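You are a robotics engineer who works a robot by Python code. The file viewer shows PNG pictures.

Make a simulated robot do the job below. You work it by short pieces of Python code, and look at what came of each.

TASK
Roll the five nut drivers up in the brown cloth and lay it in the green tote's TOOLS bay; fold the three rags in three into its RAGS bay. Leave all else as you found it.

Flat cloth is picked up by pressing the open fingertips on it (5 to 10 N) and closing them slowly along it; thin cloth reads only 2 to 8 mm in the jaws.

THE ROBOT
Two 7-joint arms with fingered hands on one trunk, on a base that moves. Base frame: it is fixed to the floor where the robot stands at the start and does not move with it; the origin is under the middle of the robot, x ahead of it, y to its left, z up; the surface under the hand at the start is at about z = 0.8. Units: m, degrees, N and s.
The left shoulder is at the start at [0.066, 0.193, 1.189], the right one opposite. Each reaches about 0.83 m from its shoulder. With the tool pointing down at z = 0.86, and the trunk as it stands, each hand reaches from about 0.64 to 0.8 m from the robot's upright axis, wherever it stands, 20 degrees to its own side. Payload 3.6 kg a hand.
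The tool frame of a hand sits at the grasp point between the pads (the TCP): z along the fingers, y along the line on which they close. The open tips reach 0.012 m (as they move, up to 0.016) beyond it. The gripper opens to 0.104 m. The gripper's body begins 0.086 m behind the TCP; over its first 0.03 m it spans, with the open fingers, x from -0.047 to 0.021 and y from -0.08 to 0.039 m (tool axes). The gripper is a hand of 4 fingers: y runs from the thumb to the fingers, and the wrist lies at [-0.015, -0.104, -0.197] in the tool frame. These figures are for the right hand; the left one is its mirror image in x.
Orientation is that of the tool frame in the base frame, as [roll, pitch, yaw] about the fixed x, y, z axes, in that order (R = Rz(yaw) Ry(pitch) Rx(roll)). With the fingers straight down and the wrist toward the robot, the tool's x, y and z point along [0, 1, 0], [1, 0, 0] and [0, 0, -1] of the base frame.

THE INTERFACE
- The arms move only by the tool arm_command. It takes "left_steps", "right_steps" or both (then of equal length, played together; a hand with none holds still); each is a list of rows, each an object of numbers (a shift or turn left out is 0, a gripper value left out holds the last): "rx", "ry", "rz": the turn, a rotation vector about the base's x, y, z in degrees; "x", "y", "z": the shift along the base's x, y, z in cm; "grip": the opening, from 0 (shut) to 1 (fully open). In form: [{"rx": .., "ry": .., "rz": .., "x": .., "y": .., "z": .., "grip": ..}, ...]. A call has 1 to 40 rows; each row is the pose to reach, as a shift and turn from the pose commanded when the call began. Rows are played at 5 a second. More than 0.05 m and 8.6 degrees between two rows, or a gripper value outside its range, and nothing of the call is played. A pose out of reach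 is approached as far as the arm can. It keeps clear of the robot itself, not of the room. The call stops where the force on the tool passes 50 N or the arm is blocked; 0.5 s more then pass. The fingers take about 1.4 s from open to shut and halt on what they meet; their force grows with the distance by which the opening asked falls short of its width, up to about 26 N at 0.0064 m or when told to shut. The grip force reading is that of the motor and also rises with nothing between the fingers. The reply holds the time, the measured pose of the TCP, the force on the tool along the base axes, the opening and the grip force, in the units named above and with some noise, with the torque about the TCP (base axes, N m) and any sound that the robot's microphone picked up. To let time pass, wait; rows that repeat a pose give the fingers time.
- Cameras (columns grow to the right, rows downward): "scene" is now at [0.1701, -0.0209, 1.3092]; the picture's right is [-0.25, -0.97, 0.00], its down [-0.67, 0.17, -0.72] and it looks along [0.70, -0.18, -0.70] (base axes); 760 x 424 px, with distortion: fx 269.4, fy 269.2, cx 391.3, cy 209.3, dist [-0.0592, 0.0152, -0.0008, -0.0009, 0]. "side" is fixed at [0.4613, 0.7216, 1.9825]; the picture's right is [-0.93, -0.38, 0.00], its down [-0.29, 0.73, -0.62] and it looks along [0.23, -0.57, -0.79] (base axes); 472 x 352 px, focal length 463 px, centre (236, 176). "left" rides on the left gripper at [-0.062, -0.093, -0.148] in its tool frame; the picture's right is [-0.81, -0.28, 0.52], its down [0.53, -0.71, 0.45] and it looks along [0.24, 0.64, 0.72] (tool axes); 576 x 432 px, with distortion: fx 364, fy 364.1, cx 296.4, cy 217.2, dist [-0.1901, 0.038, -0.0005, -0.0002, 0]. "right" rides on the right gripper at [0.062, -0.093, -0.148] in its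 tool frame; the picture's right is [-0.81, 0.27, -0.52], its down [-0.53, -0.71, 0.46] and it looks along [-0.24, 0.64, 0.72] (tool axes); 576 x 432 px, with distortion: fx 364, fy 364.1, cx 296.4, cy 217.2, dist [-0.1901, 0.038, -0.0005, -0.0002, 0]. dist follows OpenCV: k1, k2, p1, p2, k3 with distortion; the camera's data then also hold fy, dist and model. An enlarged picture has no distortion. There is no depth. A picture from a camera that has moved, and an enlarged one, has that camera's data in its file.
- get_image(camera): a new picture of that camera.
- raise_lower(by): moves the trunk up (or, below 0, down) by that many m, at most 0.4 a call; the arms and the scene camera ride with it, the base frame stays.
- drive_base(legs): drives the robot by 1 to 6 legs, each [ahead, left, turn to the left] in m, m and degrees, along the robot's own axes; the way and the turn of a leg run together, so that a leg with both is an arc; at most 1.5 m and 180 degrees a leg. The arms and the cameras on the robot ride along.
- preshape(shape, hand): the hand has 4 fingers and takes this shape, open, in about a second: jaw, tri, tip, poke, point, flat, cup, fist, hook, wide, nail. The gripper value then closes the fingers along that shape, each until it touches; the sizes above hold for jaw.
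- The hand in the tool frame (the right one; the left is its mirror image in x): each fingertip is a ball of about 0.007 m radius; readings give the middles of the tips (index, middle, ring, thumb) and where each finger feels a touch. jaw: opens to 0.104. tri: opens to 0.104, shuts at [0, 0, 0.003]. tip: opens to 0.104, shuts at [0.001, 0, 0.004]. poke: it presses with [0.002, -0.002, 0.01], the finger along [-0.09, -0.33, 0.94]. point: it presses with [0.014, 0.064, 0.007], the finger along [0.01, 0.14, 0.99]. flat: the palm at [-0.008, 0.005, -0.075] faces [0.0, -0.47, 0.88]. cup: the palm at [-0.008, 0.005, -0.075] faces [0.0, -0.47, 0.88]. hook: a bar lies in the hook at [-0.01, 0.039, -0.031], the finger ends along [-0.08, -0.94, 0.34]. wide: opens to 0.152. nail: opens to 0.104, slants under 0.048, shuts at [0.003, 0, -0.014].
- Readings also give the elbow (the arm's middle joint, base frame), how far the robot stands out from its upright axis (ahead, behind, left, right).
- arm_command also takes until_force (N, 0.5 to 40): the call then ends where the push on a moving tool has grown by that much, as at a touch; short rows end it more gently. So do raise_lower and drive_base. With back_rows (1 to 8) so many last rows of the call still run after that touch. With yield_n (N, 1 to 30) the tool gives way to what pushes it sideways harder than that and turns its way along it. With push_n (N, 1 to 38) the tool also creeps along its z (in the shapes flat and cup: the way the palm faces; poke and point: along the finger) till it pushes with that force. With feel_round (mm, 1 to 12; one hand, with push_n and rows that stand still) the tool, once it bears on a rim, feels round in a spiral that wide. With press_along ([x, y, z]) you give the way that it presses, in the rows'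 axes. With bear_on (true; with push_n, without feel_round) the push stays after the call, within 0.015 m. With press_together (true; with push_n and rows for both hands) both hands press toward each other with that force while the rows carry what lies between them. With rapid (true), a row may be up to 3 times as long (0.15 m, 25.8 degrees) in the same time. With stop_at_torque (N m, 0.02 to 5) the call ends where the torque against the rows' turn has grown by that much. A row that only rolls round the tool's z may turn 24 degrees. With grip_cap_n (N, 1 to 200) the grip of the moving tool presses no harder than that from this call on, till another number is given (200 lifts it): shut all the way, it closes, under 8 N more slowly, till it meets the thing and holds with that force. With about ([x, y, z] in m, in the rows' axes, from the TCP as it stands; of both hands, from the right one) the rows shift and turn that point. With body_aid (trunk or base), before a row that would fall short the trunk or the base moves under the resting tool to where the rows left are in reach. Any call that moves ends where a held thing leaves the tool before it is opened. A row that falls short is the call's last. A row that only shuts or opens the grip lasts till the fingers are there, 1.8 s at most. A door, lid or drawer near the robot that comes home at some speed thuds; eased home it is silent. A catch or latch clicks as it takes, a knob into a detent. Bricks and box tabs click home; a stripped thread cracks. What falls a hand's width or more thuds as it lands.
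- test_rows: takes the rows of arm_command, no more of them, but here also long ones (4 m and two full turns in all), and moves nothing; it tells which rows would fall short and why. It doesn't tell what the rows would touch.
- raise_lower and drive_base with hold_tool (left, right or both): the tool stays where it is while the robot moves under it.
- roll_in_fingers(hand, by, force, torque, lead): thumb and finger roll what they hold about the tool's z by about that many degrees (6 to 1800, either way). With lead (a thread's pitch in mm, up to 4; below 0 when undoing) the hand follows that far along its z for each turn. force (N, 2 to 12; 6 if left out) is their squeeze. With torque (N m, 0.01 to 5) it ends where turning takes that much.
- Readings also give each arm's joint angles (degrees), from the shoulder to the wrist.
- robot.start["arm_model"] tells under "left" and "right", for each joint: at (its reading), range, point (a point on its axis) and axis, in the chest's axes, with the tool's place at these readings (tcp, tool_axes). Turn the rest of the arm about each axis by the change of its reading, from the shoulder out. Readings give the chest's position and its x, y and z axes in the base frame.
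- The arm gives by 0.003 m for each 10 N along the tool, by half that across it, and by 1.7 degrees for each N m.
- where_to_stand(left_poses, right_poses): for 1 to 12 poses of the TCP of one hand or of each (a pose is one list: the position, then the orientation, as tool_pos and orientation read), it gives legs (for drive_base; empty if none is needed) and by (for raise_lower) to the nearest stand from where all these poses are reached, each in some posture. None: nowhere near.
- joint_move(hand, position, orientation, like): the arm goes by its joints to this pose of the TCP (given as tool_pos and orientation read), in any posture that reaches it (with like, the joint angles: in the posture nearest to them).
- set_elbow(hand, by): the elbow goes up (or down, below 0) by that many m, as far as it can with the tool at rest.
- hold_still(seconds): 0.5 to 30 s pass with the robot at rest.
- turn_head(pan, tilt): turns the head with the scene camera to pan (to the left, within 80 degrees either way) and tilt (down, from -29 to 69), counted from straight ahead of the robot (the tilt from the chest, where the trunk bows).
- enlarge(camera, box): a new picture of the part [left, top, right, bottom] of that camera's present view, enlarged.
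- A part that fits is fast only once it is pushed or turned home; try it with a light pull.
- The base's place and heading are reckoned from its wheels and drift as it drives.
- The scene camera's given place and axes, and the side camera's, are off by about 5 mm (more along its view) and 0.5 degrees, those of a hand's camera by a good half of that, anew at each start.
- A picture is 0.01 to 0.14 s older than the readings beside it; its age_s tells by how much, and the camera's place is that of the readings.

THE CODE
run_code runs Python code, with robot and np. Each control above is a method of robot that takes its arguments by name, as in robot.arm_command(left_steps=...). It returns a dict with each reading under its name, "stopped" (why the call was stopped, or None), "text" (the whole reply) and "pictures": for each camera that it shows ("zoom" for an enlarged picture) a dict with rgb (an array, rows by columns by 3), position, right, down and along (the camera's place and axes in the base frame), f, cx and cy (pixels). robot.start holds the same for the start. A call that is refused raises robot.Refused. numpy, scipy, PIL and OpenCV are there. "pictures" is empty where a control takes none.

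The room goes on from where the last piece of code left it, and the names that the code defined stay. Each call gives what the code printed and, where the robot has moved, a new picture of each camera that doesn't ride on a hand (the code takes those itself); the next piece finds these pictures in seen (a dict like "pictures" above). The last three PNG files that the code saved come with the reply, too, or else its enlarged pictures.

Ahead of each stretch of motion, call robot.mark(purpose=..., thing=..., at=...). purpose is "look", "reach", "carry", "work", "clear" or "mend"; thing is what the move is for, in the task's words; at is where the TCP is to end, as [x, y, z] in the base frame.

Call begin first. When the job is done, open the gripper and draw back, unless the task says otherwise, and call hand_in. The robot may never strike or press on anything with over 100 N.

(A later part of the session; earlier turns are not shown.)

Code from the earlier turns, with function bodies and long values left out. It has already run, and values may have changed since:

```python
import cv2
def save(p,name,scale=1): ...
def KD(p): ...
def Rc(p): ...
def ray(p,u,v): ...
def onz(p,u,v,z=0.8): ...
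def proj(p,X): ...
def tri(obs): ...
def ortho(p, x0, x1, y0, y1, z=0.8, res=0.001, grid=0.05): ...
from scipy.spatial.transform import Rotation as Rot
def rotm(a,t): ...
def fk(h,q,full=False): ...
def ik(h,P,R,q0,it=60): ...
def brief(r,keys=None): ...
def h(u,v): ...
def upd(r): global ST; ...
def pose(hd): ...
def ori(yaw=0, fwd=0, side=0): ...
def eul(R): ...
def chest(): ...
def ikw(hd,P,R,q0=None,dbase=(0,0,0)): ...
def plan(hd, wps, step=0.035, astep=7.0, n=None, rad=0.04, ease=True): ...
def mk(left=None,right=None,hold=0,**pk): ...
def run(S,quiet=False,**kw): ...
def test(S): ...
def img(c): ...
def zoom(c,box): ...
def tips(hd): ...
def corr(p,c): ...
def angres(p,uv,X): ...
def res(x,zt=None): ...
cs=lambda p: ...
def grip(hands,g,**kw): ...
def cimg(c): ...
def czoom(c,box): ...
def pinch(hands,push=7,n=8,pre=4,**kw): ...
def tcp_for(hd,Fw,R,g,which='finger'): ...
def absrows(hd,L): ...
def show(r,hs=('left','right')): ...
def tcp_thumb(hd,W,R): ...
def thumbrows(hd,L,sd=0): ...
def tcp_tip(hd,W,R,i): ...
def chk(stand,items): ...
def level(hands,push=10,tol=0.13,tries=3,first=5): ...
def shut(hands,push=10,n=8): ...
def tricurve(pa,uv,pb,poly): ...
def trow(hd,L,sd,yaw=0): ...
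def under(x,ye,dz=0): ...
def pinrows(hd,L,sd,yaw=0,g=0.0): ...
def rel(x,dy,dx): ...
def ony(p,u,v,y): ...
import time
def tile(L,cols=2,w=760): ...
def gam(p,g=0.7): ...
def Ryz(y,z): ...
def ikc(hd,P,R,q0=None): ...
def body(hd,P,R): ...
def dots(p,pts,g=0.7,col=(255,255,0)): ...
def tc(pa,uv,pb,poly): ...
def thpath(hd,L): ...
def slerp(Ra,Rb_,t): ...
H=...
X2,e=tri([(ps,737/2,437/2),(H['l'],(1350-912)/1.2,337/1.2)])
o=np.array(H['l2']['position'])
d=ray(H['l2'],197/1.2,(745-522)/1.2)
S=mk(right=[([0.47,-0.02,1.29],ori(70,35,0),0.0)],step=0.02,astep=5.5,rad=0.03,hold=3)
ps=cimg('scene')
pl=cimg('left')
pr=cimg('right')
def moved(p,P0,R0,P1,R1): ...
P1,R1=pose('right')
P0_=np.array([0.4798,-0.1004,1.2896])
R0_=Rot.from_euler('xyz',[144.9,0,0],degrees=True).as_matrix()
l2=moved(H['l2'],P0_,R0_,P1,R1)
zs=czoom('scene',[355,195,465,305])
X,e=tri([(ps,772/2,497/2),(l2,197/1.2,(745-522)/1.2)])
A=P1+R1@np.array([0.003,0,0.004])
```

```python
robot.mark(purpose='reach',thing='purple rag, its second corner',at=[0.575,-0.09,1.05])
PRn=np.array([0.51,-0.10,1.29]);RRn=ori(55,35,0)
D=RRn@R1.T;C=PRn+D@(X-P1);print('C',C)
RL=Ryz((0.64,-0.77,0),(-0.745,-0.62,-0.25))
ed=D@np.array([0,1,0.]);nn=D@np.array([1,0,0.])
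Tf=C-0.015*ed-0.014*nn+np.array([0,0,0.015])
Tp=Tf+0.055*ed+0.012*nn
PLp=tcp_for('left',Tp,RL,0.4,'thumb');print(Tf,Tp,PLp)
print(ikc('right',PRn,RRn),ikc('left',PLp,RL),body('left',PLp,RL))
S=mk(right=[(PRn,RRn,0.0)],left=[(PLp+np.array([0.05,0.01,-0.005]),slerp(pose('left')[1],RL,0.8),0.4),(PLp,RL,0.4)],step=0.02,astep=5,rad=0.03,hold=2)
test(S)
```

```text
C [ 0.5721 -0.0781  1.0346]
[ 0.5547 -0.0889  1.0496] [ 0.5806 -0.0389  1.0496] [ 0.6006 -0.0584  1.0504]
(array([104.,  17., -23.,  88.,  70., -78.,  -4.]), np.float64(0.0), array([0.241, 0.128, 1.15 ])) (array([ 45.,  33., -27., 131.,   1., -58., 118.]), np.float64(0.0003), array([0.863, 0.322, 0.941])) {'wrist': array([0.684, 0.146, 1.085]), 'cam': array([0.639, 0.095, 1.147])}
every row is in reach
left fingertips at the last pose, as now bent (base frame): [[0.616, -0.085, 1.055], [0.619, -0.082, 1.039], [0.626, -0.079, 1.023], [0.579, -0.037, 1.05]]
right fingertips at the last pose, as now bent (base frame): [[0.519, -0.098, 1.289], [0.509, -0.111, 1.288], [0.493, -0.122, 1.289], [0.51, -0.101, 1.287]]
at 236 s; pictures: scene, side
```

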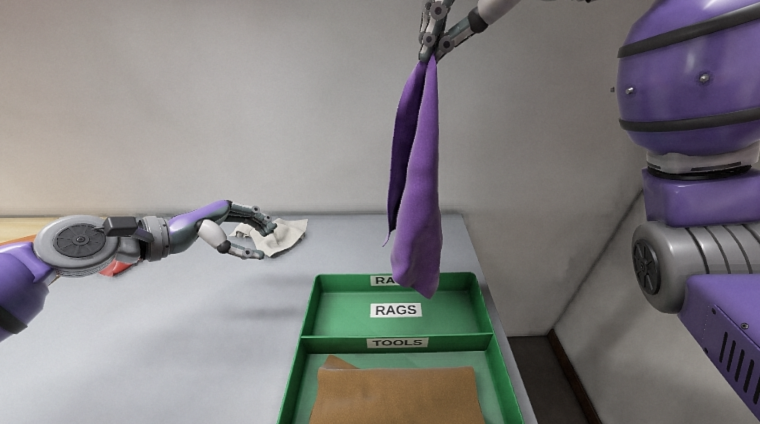

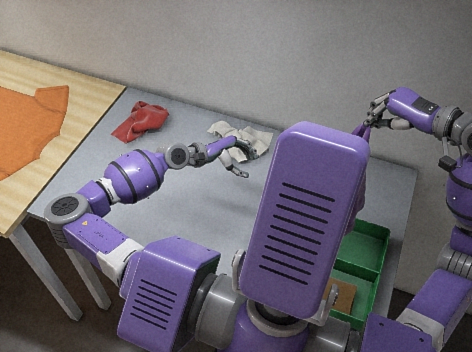

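```python
Tp=Tf+0.05*ed+0.035*nn
PLp=tcp_for('left',Tp,RL,0.4,'thumb')
S=mk(right=[(PRn,RRn,0.0)],left=[(PLp+np.array([0.05,0.01,-0.005]),slerp(pose('left')[1],RL,0.8),0.4),(PLp,RL,0.4)],step=0.02,astep=5,rad=0.03,hold=2)
r=run(S)
time.sleep(3)
ps=cimg('scene');save(ps,'s.png',2)
pl=cimg('left');save(gam(pl),'l.png',2)
```

```text
time_s=238.9; stopped=None; left_tool_pos=[0.6214, -0.0694, 1.0509]; left_orientation=[179.2, 75.8, 39.2]; left_wrist_force=[-1.3, 0.9, 0.4]; left_gripper_width=0.0432; left_grip_force=0.2; left_joint angles=[46.6, 38.2, -27.5, 128.9, 3.0, -54.8, 122.2]; left_elbow=[0.888, 0.32, 0.959]; right_tool_pos=[0.5094, -0.1002, 1.2898]; right_orientation=[145.2, 0.2, 54.9]; right_wrist_force=[-0.2, 0.5, -0.1]; right_gripper_width=0.0; right_grip_force=25.5; right_joint angles=[104.2, 17.1, -23.4, 87.7, 69.6, -78.1, -4.2]; right_elbow=[0.241, 0.128, 1.15]; robot x, y, heading=[0.511, 0.4978, -89.5]; chest position=[0.5127, 0.4474, 1.197]
  >> ["left joints allow a turn about the tool's z of: [340.0, -100.0]", "right joints allow a turn about the tool's z of: [160.0, -70.0]"]
at 243 s; pictures: scene, side, s.png, l.png
```

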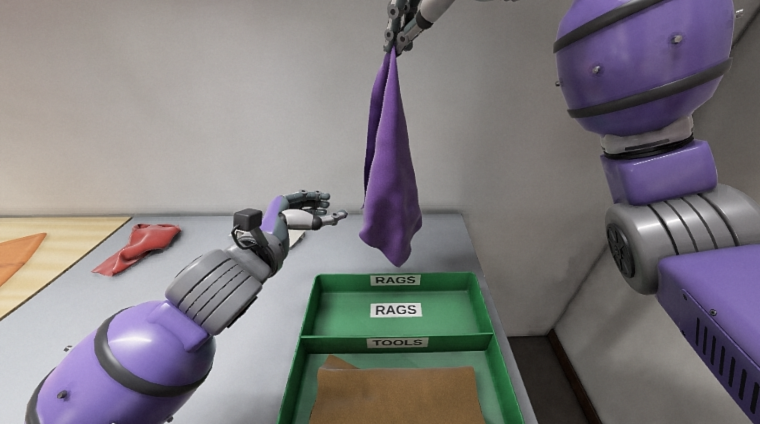

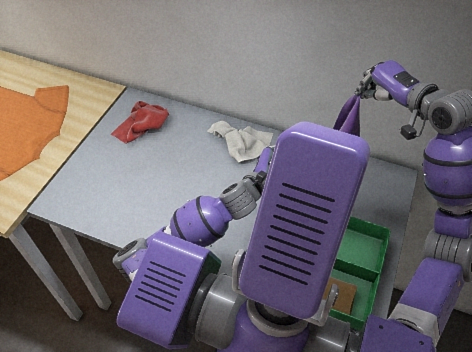

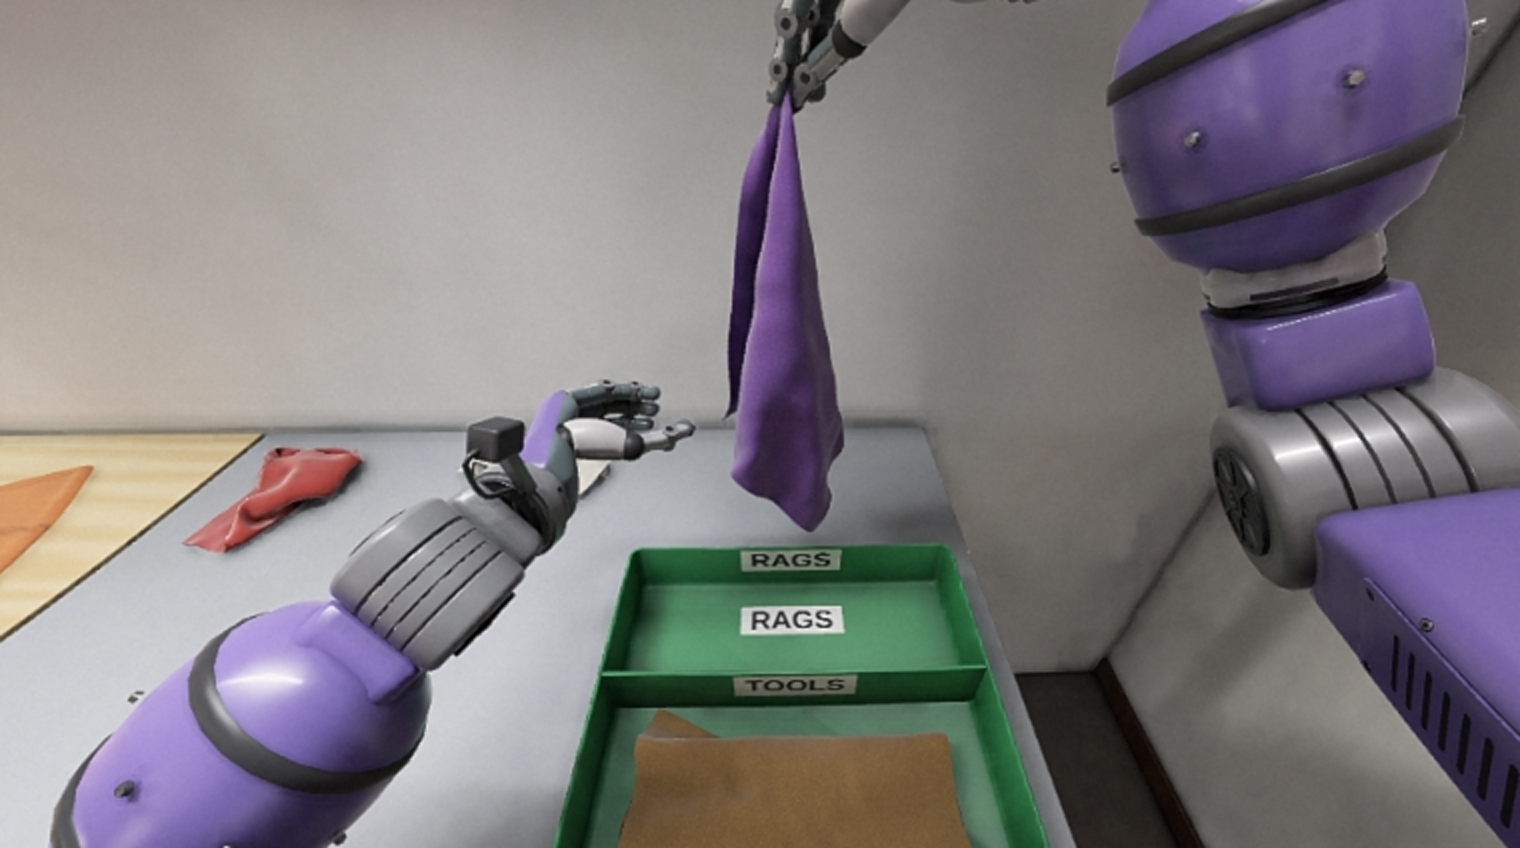

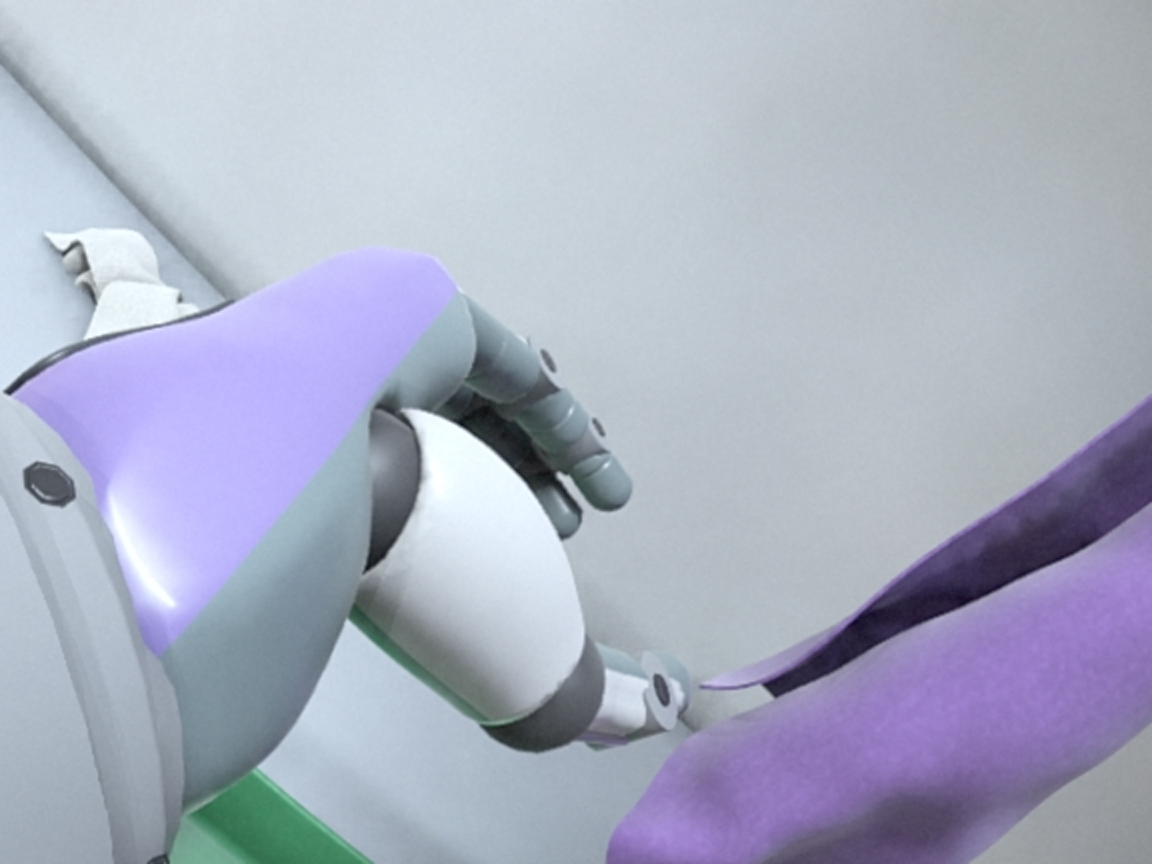

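```python
Z={'s':czoom('scene',[330,170,410,250]),'l':czoom('left',[310,270,470,390])}
save(tile([gam(Z['s'],0.6),gam(Z['l'],0.6)]),'z.png',1.3)
X,e=tri([(ps,722/2,420/2),(pl,700/2,686/2)]);print(X,e,np.round(tips('left'),3))
```

```text
tile cell 760 435 [(422, 760), (435, 576)]
[ 0.5724 -0.0884  1.0304] [0.0003, 0.0003] [[ 0.636 -0.094  1.055]
 [ 0.64  -0.092  1.04 ]
 [ 0.644 -0.088  1.025]
 [ 0.601 -0.049  1.05 ]]
at 244 s; pictures: z.png
```

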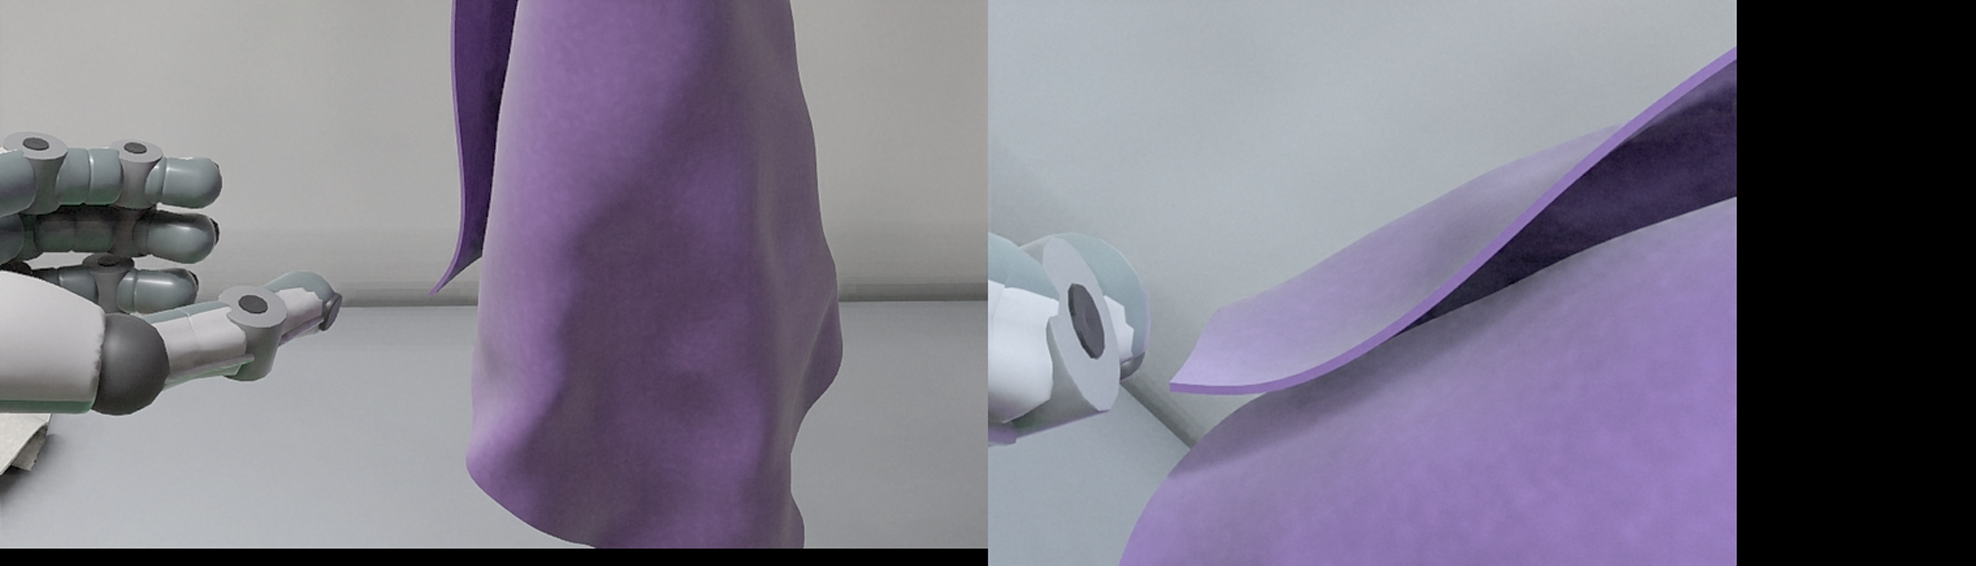

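```python
L=[]
for i in range(8):
    p=czoom('left',[310,270,470,390]);L.append(cv2.resize(gam(p,0.6),None,fx=0.66,fy=0.66));time.sleep(0.2)
save(tile(L,4),'z.png',1.2)
```

```text
tile cell 380 287 [(287, 380), (287, 380), (287, 380), (287, 380), (287, 380), (287, 380), (287, 380), (287, 380)]
at 244 s; pictures: z.png
```

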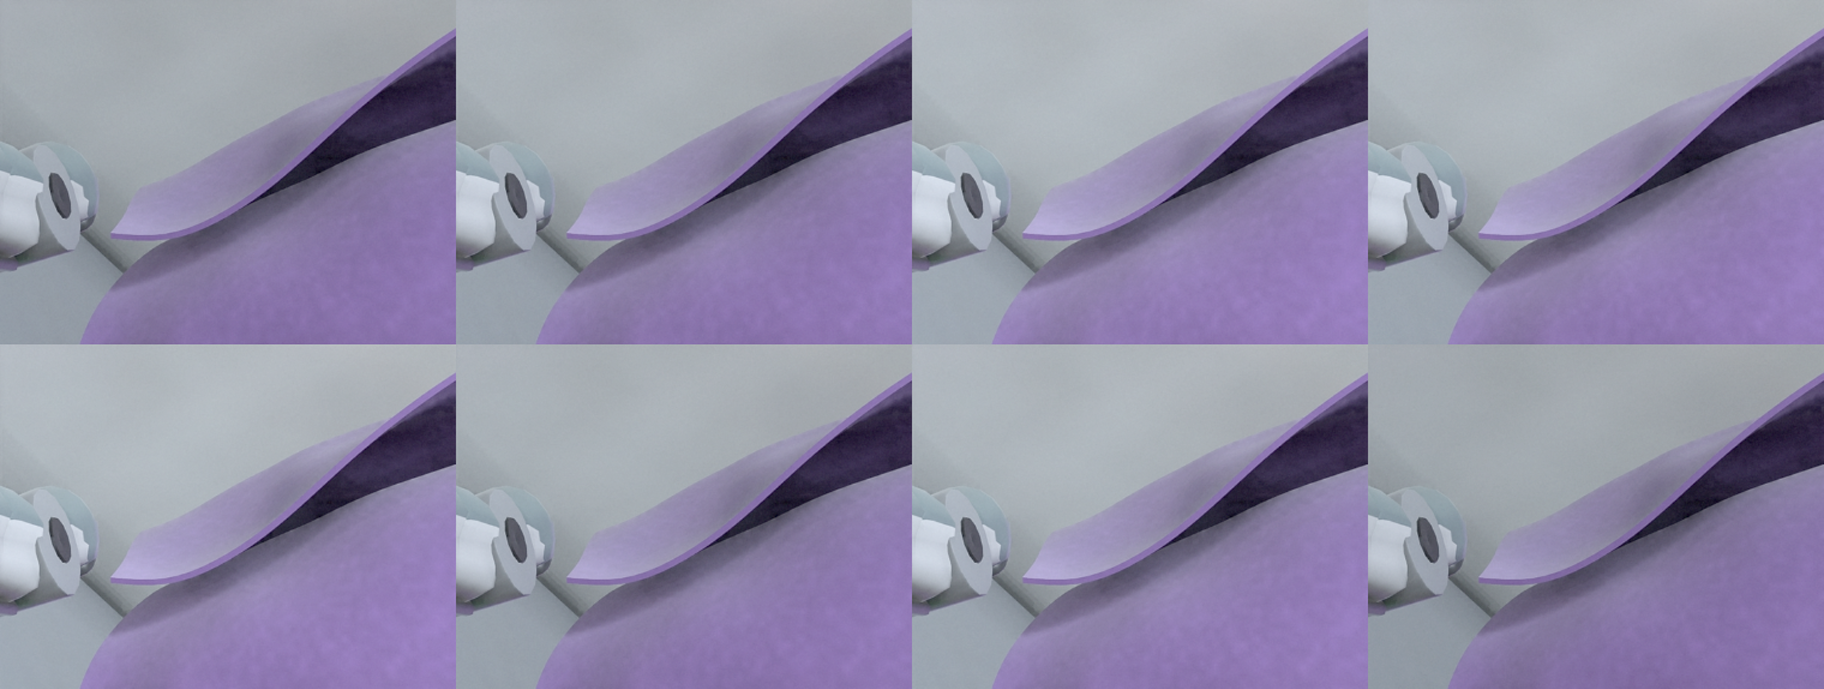

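```python
upd(robot.hold_still(seconds=2))
L=[]
for i in range(6):
    p=czoom('left',[310,270,470,390]);L.append(cv2.resize(gam(p,0.6),None,fx=0.66,fy=0.66));time.sleep(0.25)
save(tile(L,3),'z2.png',1.2)
time.sleep(2)
Z={'s':czoom('scene',[330,170,410,250]),'l':czoom('left',[310,270,470,390])}
save(tile([gam(Z['s'],0.6),gam(Z['l'],0.6)]),'z.png',1)
```

```text
tile cell 380 287 [(287, 380), (287, 380), (287, 380), (287, 380), (287, 380), (287, 380)]
tile cell 760 435 [(422, 760), (435, 576)]
at 247 s; pictures: scene, side, z2.png, z.png
```

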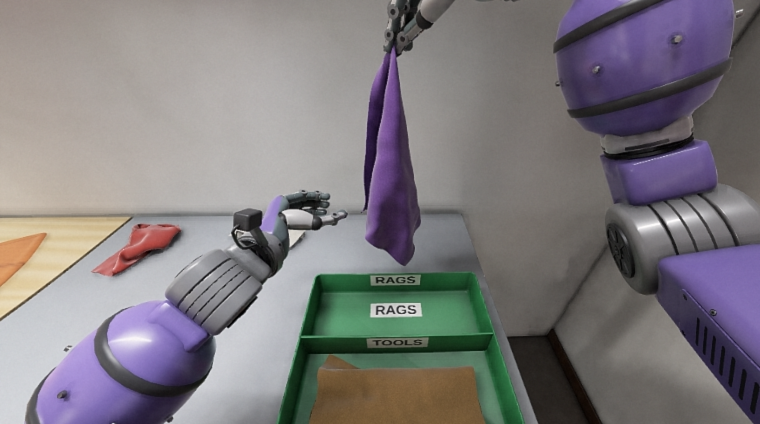

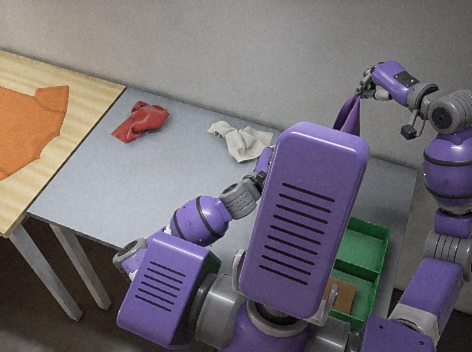

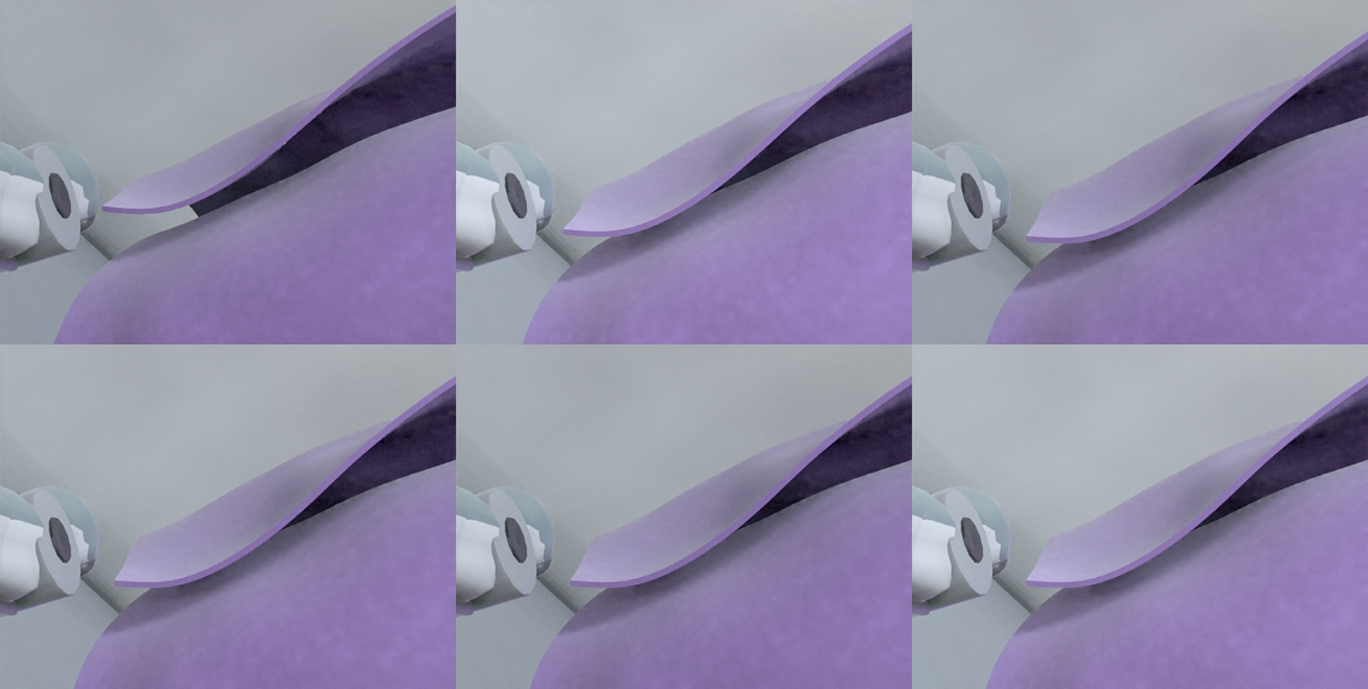

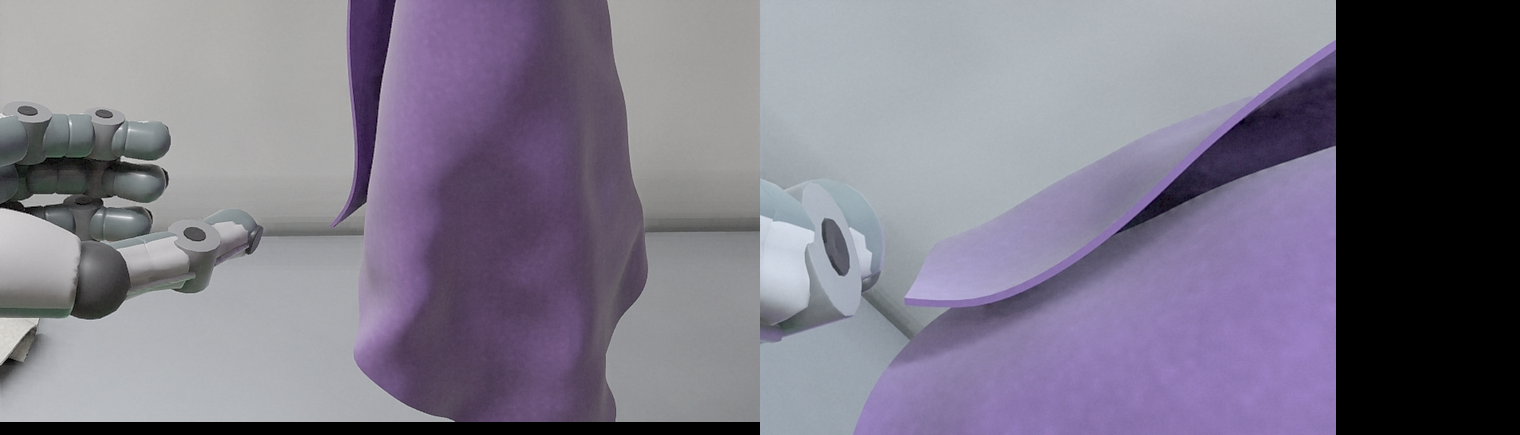

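```python
X,e=tri([(Z['s'],333,226),(Z['l'],145,301)]);print('corner',np.round(X,4),e)
edge_s=[(333,226),(345,210),(354,190),(355,160),(352,110),(349,60),(349,0)]
for uv in ((200,303),(250,292),(300,270),(360,228),(430,160),(500,95),(570,45)):
    print(uv,tc(Z['l'],uv,Z['s'],edge_s))
print('bottom',tc(Z['l'],(182,241),Z['s'],[(333,226),(350,213),(368,198),(390,180)]))
# bulge silhouette: tangent rays
for uv in ((366,200),(360,260),(355,355)):
    d=ray(Z['s'],*uv);o=np.array(Z['s']['position']);print(uv,[np.round(o+d*(y-o[1])/d[1],3) for y in (-0.04,-0.06,-0.08)])
for uv in ((190,310),(350,237),(100,400)):
    d=ray(Z['l'],*uv);o=np.array(Z['l']['position']);print(uv,[np.round(o+d*(y-o[1])/d[1],3) for y in (-0.04,-0.06,-0.08)])
```

```text
corner [ 0.5708 -0.0736  1.0334] [0.0013, 0.0013]
(200, 303) (array([ 0.5677, -0.0688,  1.0423]), 0.0)
(250, 292) (array([ 0.5636, -0.0706,  1.0493]), 0.0)
(300, 270) (array([ 0.5618, -0.0713,  1.0582]), 0.0)
(360, 228) (array([ 0.5615, -0.0729,  1.0699]), 0.0001)
(430, 160) (array([ 0.5619, -0.0778,  1.0844]), 0.0001)
(500, 95) (array([ 0.5621, -0.0823,  1.0984]), 0.0)
(570, 45) (array([ 0.5615, -0.0846,  1.1109]), 0.0)
bottom (array([ 0.5596, -0.1028,  1.0276]), 0.0)
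(366, 200) [array([ 0.555, -0.04 ,  1.07 ]), array([ 0.557, -0.06 ,  1.056]), array([ 0.56 , -0.08 ,  1.041])]
(360, 260) [array([ 0.558, -0.04 ,  1.047]), array([ 0.561, -0.06 ,  1.031]), array([ 0.563, -0.08 ,  1.015])]
(355, 355) [array([ 0.562, -0.04 ,  1.006]), array([ 0.565, -0.06 ,  0.988]), array([ 0.568, -0.08 ,  0.97 ])]
(190, 310) [array([ 0.585, -0.04 ,  1.059]), array([ 0.573, -0.06 ,  1.046]), array([ 0.561, -0.08 ,  1.033])]
(350, 237) [array([ 0.582, -0.04 ,  1.083]), array([ 0.569, -0.06 ,  1.074]), array([ 0.557, -0.08 ,  1.064])]
(100, 400) [array([ 0.581, -0.04 ,  1.038]), array([ 0.568, -0.06 ,  1.021]), array([ 0.555, -0.08 ,  1.004])]
at 247 s; pictures: none, as the robot has not moved
```

```python
S={'left_steps':thpath('left',[(W,RL,0.36) for W in ([0.588,-0.050,1.046],[0.574,-0.053,1.042],[0.566,-0.061,1.040],[0.562,-0.073,1.040],[0.559,-0.085,1.042],[0.556,-0.095,1.045])])}
r=run(S,quiet=True);show(r,['left']);print(np.round(tips('left'),4))
time.sleep(1)
Z={'s':czoom('scene',[330,170,410,250]),'l':czoom('left',[260,220,460,390])}
save(tile([gam(Z['s'],0.6),gam(Z['l'],0.6)]),'z.png',1.3)
```

```text
left F [-1.4, 0.6, 0.8] T [0.13, -0.09, 0.28] touch None w 0.0372 gf 0.0 ori [-179.2, 75.4, 40.8] pos [0.5747, -0.1123, 1.0453]
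[[ 0.5867 -0.1345  1.0496]
 [ 0.5912 -0.1331  1.0339]
 [ 0.5964 -0.1284  1.0189]
 [ 0.5556 -0.0928  1.0448]]
tile cell 760 435 [(422, 760), (435, 576)]
at 250 s; pictures: scene, side, z.png
```

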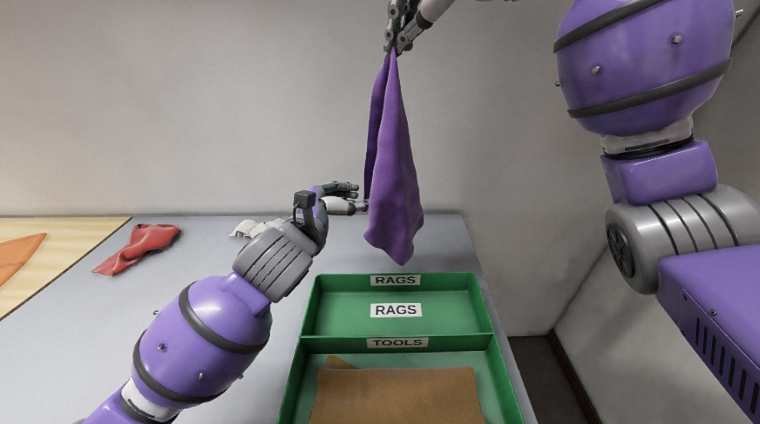

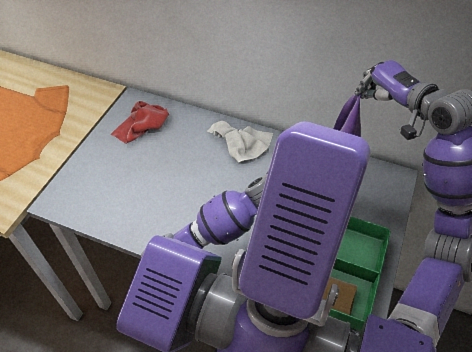

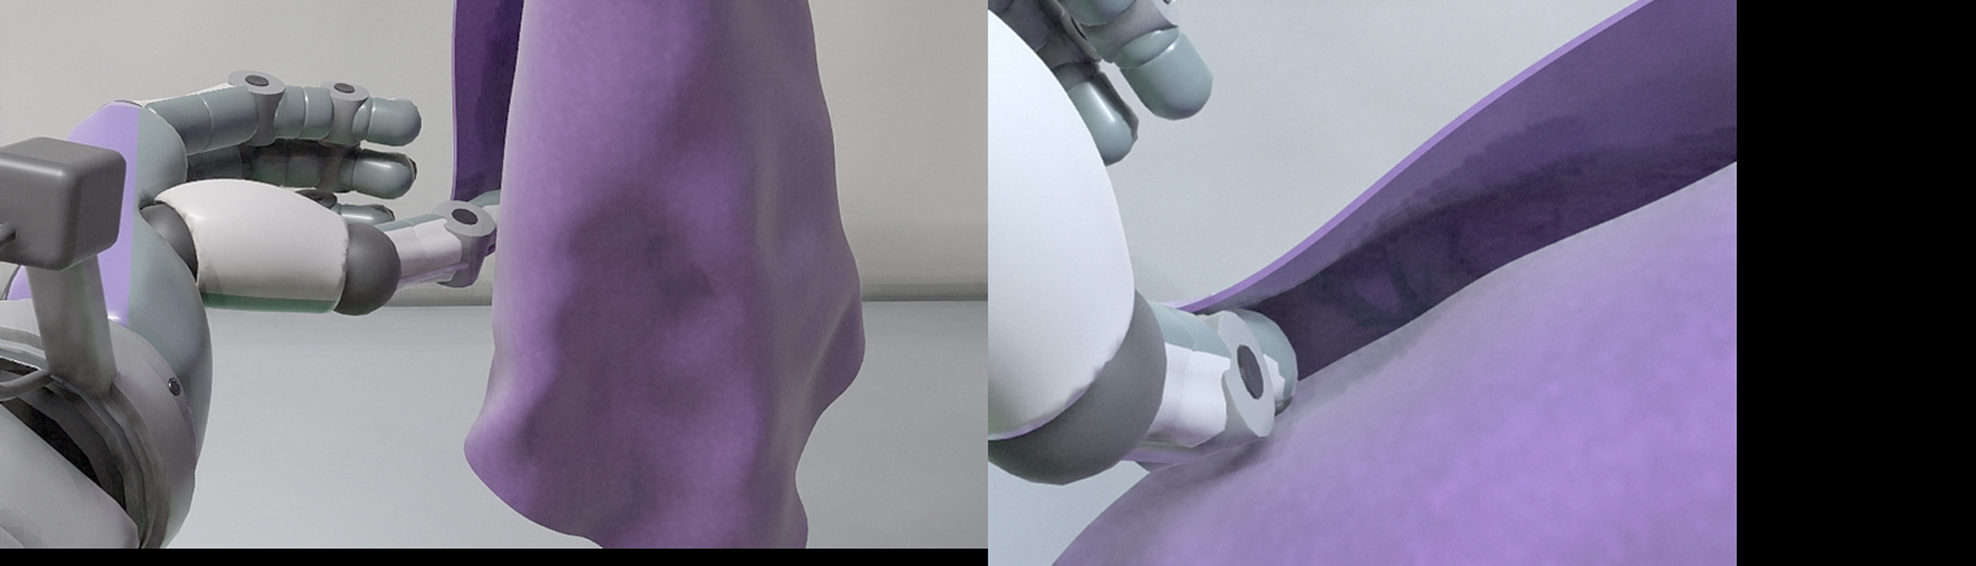

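```python
edge_s=[(335,190),(345,165),(348,150),(350,100),(350,0)]
for uv in ((160,234),(202,215),(255,173),(317,123),(400,60)):
    print(uv,tc(Z['l'],uv,Z['s'],edge_s))
```

```text
(160, 234) (array([ 0.5678, -0.0888,  1.048 ]), 0.0)
(202, 215) (array([ 0.5656, -0.0894,  1.0568]), 0.0001)
(255, 173) (array([ 0.5647, -0.0929,  1.069 ]), 0.0)
(317, 123) (array([ 0.5639, -0.0958,  1.083 ]), 0.0002)
(400, 60) (array([ 0.5631, -0.0982,  1.101 ]), 0.0002)
at 250 s; pictures: none, as the robot has not moved
```

```python
S={'left_steps':thpath('left',[([0.553,-0.100,1.045],RL,0.28),([0.552,-0.102,1.045],RL,0.18),([0.552,-0.102,1.045],RL,0.09),([0.552,-0.102,1.045],RL,0.03),([0.552,-0.102,1.045],RL,0.0),([0.552,-0.102,1.045],RL,0.0),([0.552,-0.102,1.045],RL,0.0)])}
r=run(S,quiet=True,grip_cap_n=200);show(r,['left']);print(np.round(tips('left'),4))
Z={'s':czoom('scene',[330,170,410,250]),'l':czoom('left',[240,200,440,370])}
save(tile([gam(Z['s'],0.6),gam(Z['l'],0.6)]),'z.png',1.3)
```

```text
left F [-1.5, 0.5, 0.5] T [0.09, -0.08, 0.3] touch None w 0.0 gf 10.5 ori [179.2, 75.8, 38.7] pos [0.5584, -0.1058, 1.046]
[[ 0.5559 -0.1129  1.0504]
 [ 0.5589 -0.1099  1.034 ]
 [ 0.5629 -0.1027  1.0187]
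 [ 0.5501 -0.1023  1.0445]]
tile cell 760 435 [(422, 760), (435, 576)]
at 254 s; pictures: scene, side, z.png
```

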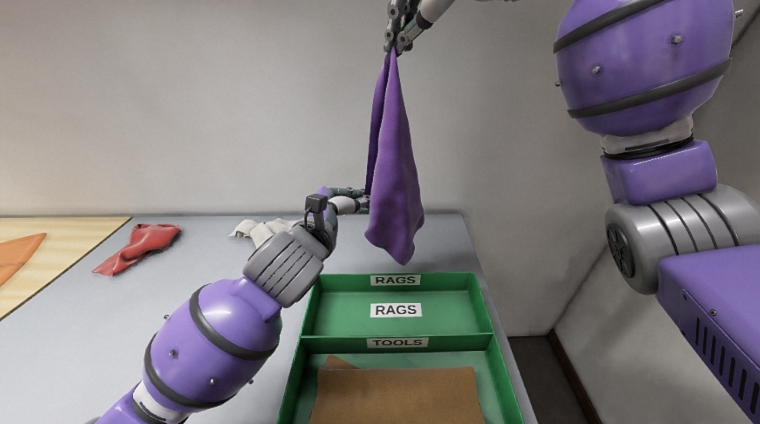

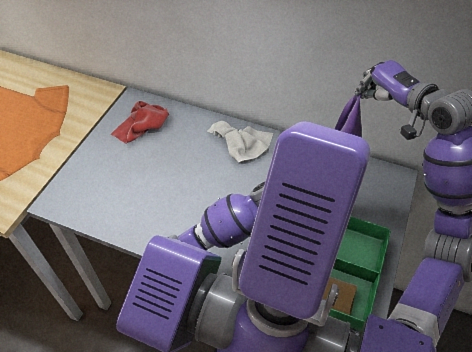

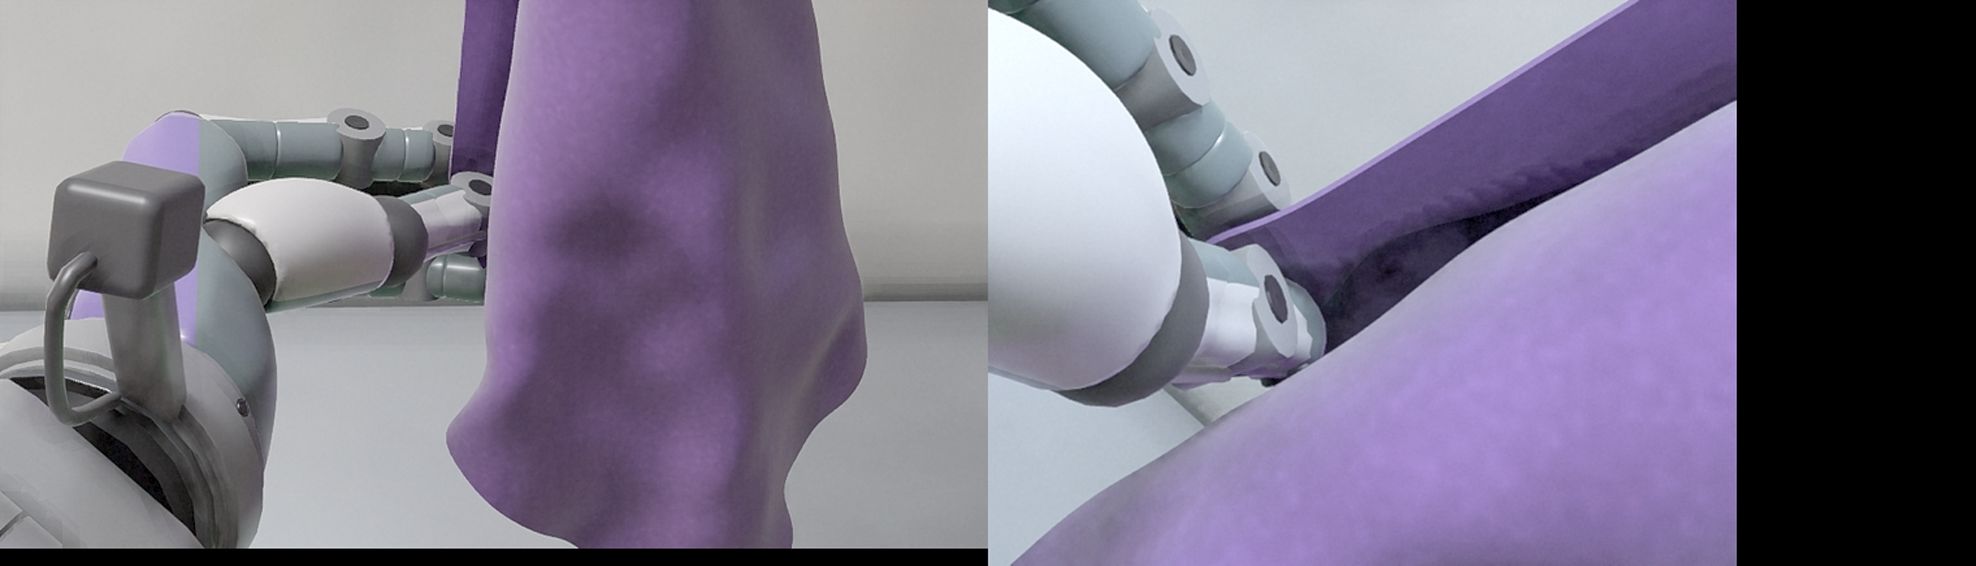

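```python
for z in (1.2,1.08,0.95,0.85):
    for yw,f,sd in ((90,20,0),(110,10,0),(130,0,0),(150,0,0)):
        q,e,el=ikc('right',np.array([0.385,-0.01,z]),ori(yw,f,sd));print('R',z,yw,f,q,e,el)
    for f in (10,25,40):
        q,e,el=ikc('left',np.array([0.625,-0.01,z]),ori(0,f,-5));print('L',z,f,q,e,el)
```

```text
R 1.2 90 20 [  98.   29.  -17.   82.  103. -106.  -35.] 0.0 [0.178 0.156 1.127]
R 1.2 110 10 [ 113.   28.  -38.   65.  113. -115.  -54.] 0.0 [0.193 0.142 1.192]
R 1.2 130 0 [ 133.   27.  -77.   56.  132. -115.  -81.] 0.0 [0.205 0.15  1.276]
R 1.2 150 0 [ 152.   16. -128.   49.  164. -115. -119.] 0.0052 [0.256 0.169 1.352]
L 1.2 10 [ 113.   37.  -46.  118.   60. -109.   62.] 0.0001 [0.878 0.169 1.191]
L 1.2 25 [ 107.   40.  -45.  131.   45. -104.   64.] 0.0001 [0.893 0.181 1.165]
L 1.2 40 [ 98.  43. -46. 141.  27. -98.  65.] 0.0 [0.905 0.195 1.133]
R 1.08 90 20 [ 80.  32. -17.  90. 100. -99. -45.] 0.0001 [0.161 0.196 1.051]
R 1.08 110 10 [  92.   27.  -27.   76.  101. -114.  -59.] 0.0002 [0.193 0.159 1.093]
R 1.08 130 0 [ 107.   29.  -53.   70.  110. -114.  -78.] 0.0 [0.191 0.145 1.158]
R 1.08 150 0 [ 121.   27.  -80.   62.  125. -115. -102.] 0.0 [0.206 0.138 1.215]
L 1.08 10 [ 96.  43. -52. 128.  47. -98.  67.] 0.0001 [0.903 0.198 1.119]
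L 1.08 25 [ 88.  46. -52. 138.  27. -94.  69.] 0.0 [0.915 0.219 1.092]
L 1.08 40 [ 77.  48. -54. 144.   3. -87.  70.] 0.0005 [0.922 0.246 1.057]
R 0.95 90 20 [ 65.  33. -19.  88.  96. -91. -60.] 0.0001 [0.16  0.239 0.997]
R 0.95 110 10 [  78.   28.  -30.   77.   94. -105.  -72.] 0.0 [0.185 0.192 1.033]
R 0.95 130 0 [  86.   24.  -39.   72.   90. -115.  -86.] 0.0 [0.209 0.166 1.059]
R 0.95 150 0 [  98.   25.  -62.   65.  102. -114. -106.] 0.0 [0.212 0.146 1.108]
L 0.95 10 [ 78.  46. -60. 128.  27. -85.  69.] 0.0 [0.915 0.239 1.055]
L 0.95 25 [ 68.  48. -60. 134.   4. -79.  73.] 0.0 [0.922 0.271 1.028]
L 0.95 40 [ 56.  48. -60. 135. -22. -71.  78.] 0.0001 [0.922 0.307 0.998]
R 0.85 90 20 [ 59.  31. -22.  79.  93. -85. -74.] 0.0003 [0.171 0.259 0.971]
R 0.85 110 10 [ 71.  27. -33.  69.  89. -98. -85.] 0.0 [0.195 0.21  1.002]
R 0.85 130 0 [  79.   23.  -42.   66.   83. -106.  -98.] 0.0 [0.216 0.183 1.024]
R 0.85 150 0 [  85.   20.  -52.   57.   84. -112. -116.] 0.0 [0.238 0.161 1.048]
L 0.85 10 [ 67.  45. -64. 121.  13. -72.  71.] 0.0 [0.909 0.268 1.014]
L 0.85 25 [ 55.  46. -63. 123. -12. -66.  78.] 0.0002 [0.911 0.305 0.988]
L 0.85 40 [ 44.  44. -59. 120. -39. -59.  87.] 0.0001 [0.903 0.346 0.96 ]
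at 254 s; pictures: none, as the robot has not moved
```

```python
robot.mark(purpose='work',thing='purple rag, spread it by two corners',at=[0.623,-0.02,1.19])
def pinpt(P,R): return np.array(P)+R@np.array([0,0,0.004])
def dists(S):
    o=[]
    for a,b in zip(S['left_steps'],S['right_steps']):
        o.append(np.linalg.norm(pose('left')[0]+np.array([a['x'],a['y'],a['z']])/100-pose('right')[0]-np.array([b['x'],b['y'],b['z']])/100))
    return np.round(o,3)
RLa=pose('left')[1];RRa=pose('right')[1];RLb=ori(0,18,-5);RRb=ori(95,18,0)
S=mk(left=[([0.60,-0.085,1.09],slerp(RLa,RLb,0.33),0.0),([0.625,-0.05,1.145],slerp(RLa,RLb,0.67),0.0),([0.621,-0.02,1.19],RLb,0.0)],
     right=[([0.475,-0.08,1.275],slerp(RRa,RRb,0.33),0.0),([0.425,-0.05,1.24],slerp(RRa,RRb,0.67),0.0),([0.385,-0.02,1.19],RRb,0.0)],step=0.02,astep=5,rad=0.03,hold=2)
print(dists(S));test(S)
r=run(S)
time.sleep(2)
ps=cimg('scene');save(ps,'s.png',2)
pl=cimg('left');pr=cimg('right');save(tile([gam(pl),gam(pr)]),'lr.png',1.5)
```

```text
[0.246 0.24  0.233 0.228 0.225 0.222 0.218 0.216 0.216 0.219 0.222 0.223 0.224 0.227 0.231 0.235 0.236 0.236 0.236]
every row is in reach
left fingertips at the last pose, as now bent (base frame): [[0.614, -0.025, 1.187], [0.629, -0.025, 1.185], [0.65, -0.021, 1.188], [0.62, -0.016, 1.184]]
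right fingertips at the last pose, as now bent (base frame): [[0.391, -0.012, 1.187], [0.39, -0.029, 1.186], [0.387, -0.048, 1.19], [0.385, -0.021, 1.187]]
time_s=258.0; stopped=None; left_tool_pos=[0.6212, -0.02, 1.19]; left_orientation=[161.9, 4.7, -1.2]; left_wrist_force=[-1.0, -0.1, -0.4]; left_gripper_width=0.0; left_grip_force=25.8; left_joint angles=[110.0, 39.3, -48.9, 124.0, 51.2, -103.6, 64.6]; left_elbow=[0.887, 0.176, 1.178]; right_tool_pos=[0.3848, -0.0203, 1.1899]; right_orientation=[161.9, -0.3, 94.9]; right_wrist_force=[0.1, 0.5, 0.1]; right_gripper_width=0.0; right_grip_force=25.3; right_joint angles=[103.3, 32.1, -29.2, 74.9, 109.8, -103.8, -43.3]; right_elbow=[0.168, 0.157, 1.151]; robot x, y, heading=[0.511, 0.4978, -89.5]; chest position=[0.5128, 0.4474, 1.1969]
  >> ["left joints allow a turn about the tool's z of: [220.0, -130.0]", "right joints allow a turn about the tool's z of: [220.0, -40.0]"]
tile cell 576 432 [(432, 576), (432, 576)]
at 259 s; pictures: scene, side, s.png, lr.png
```

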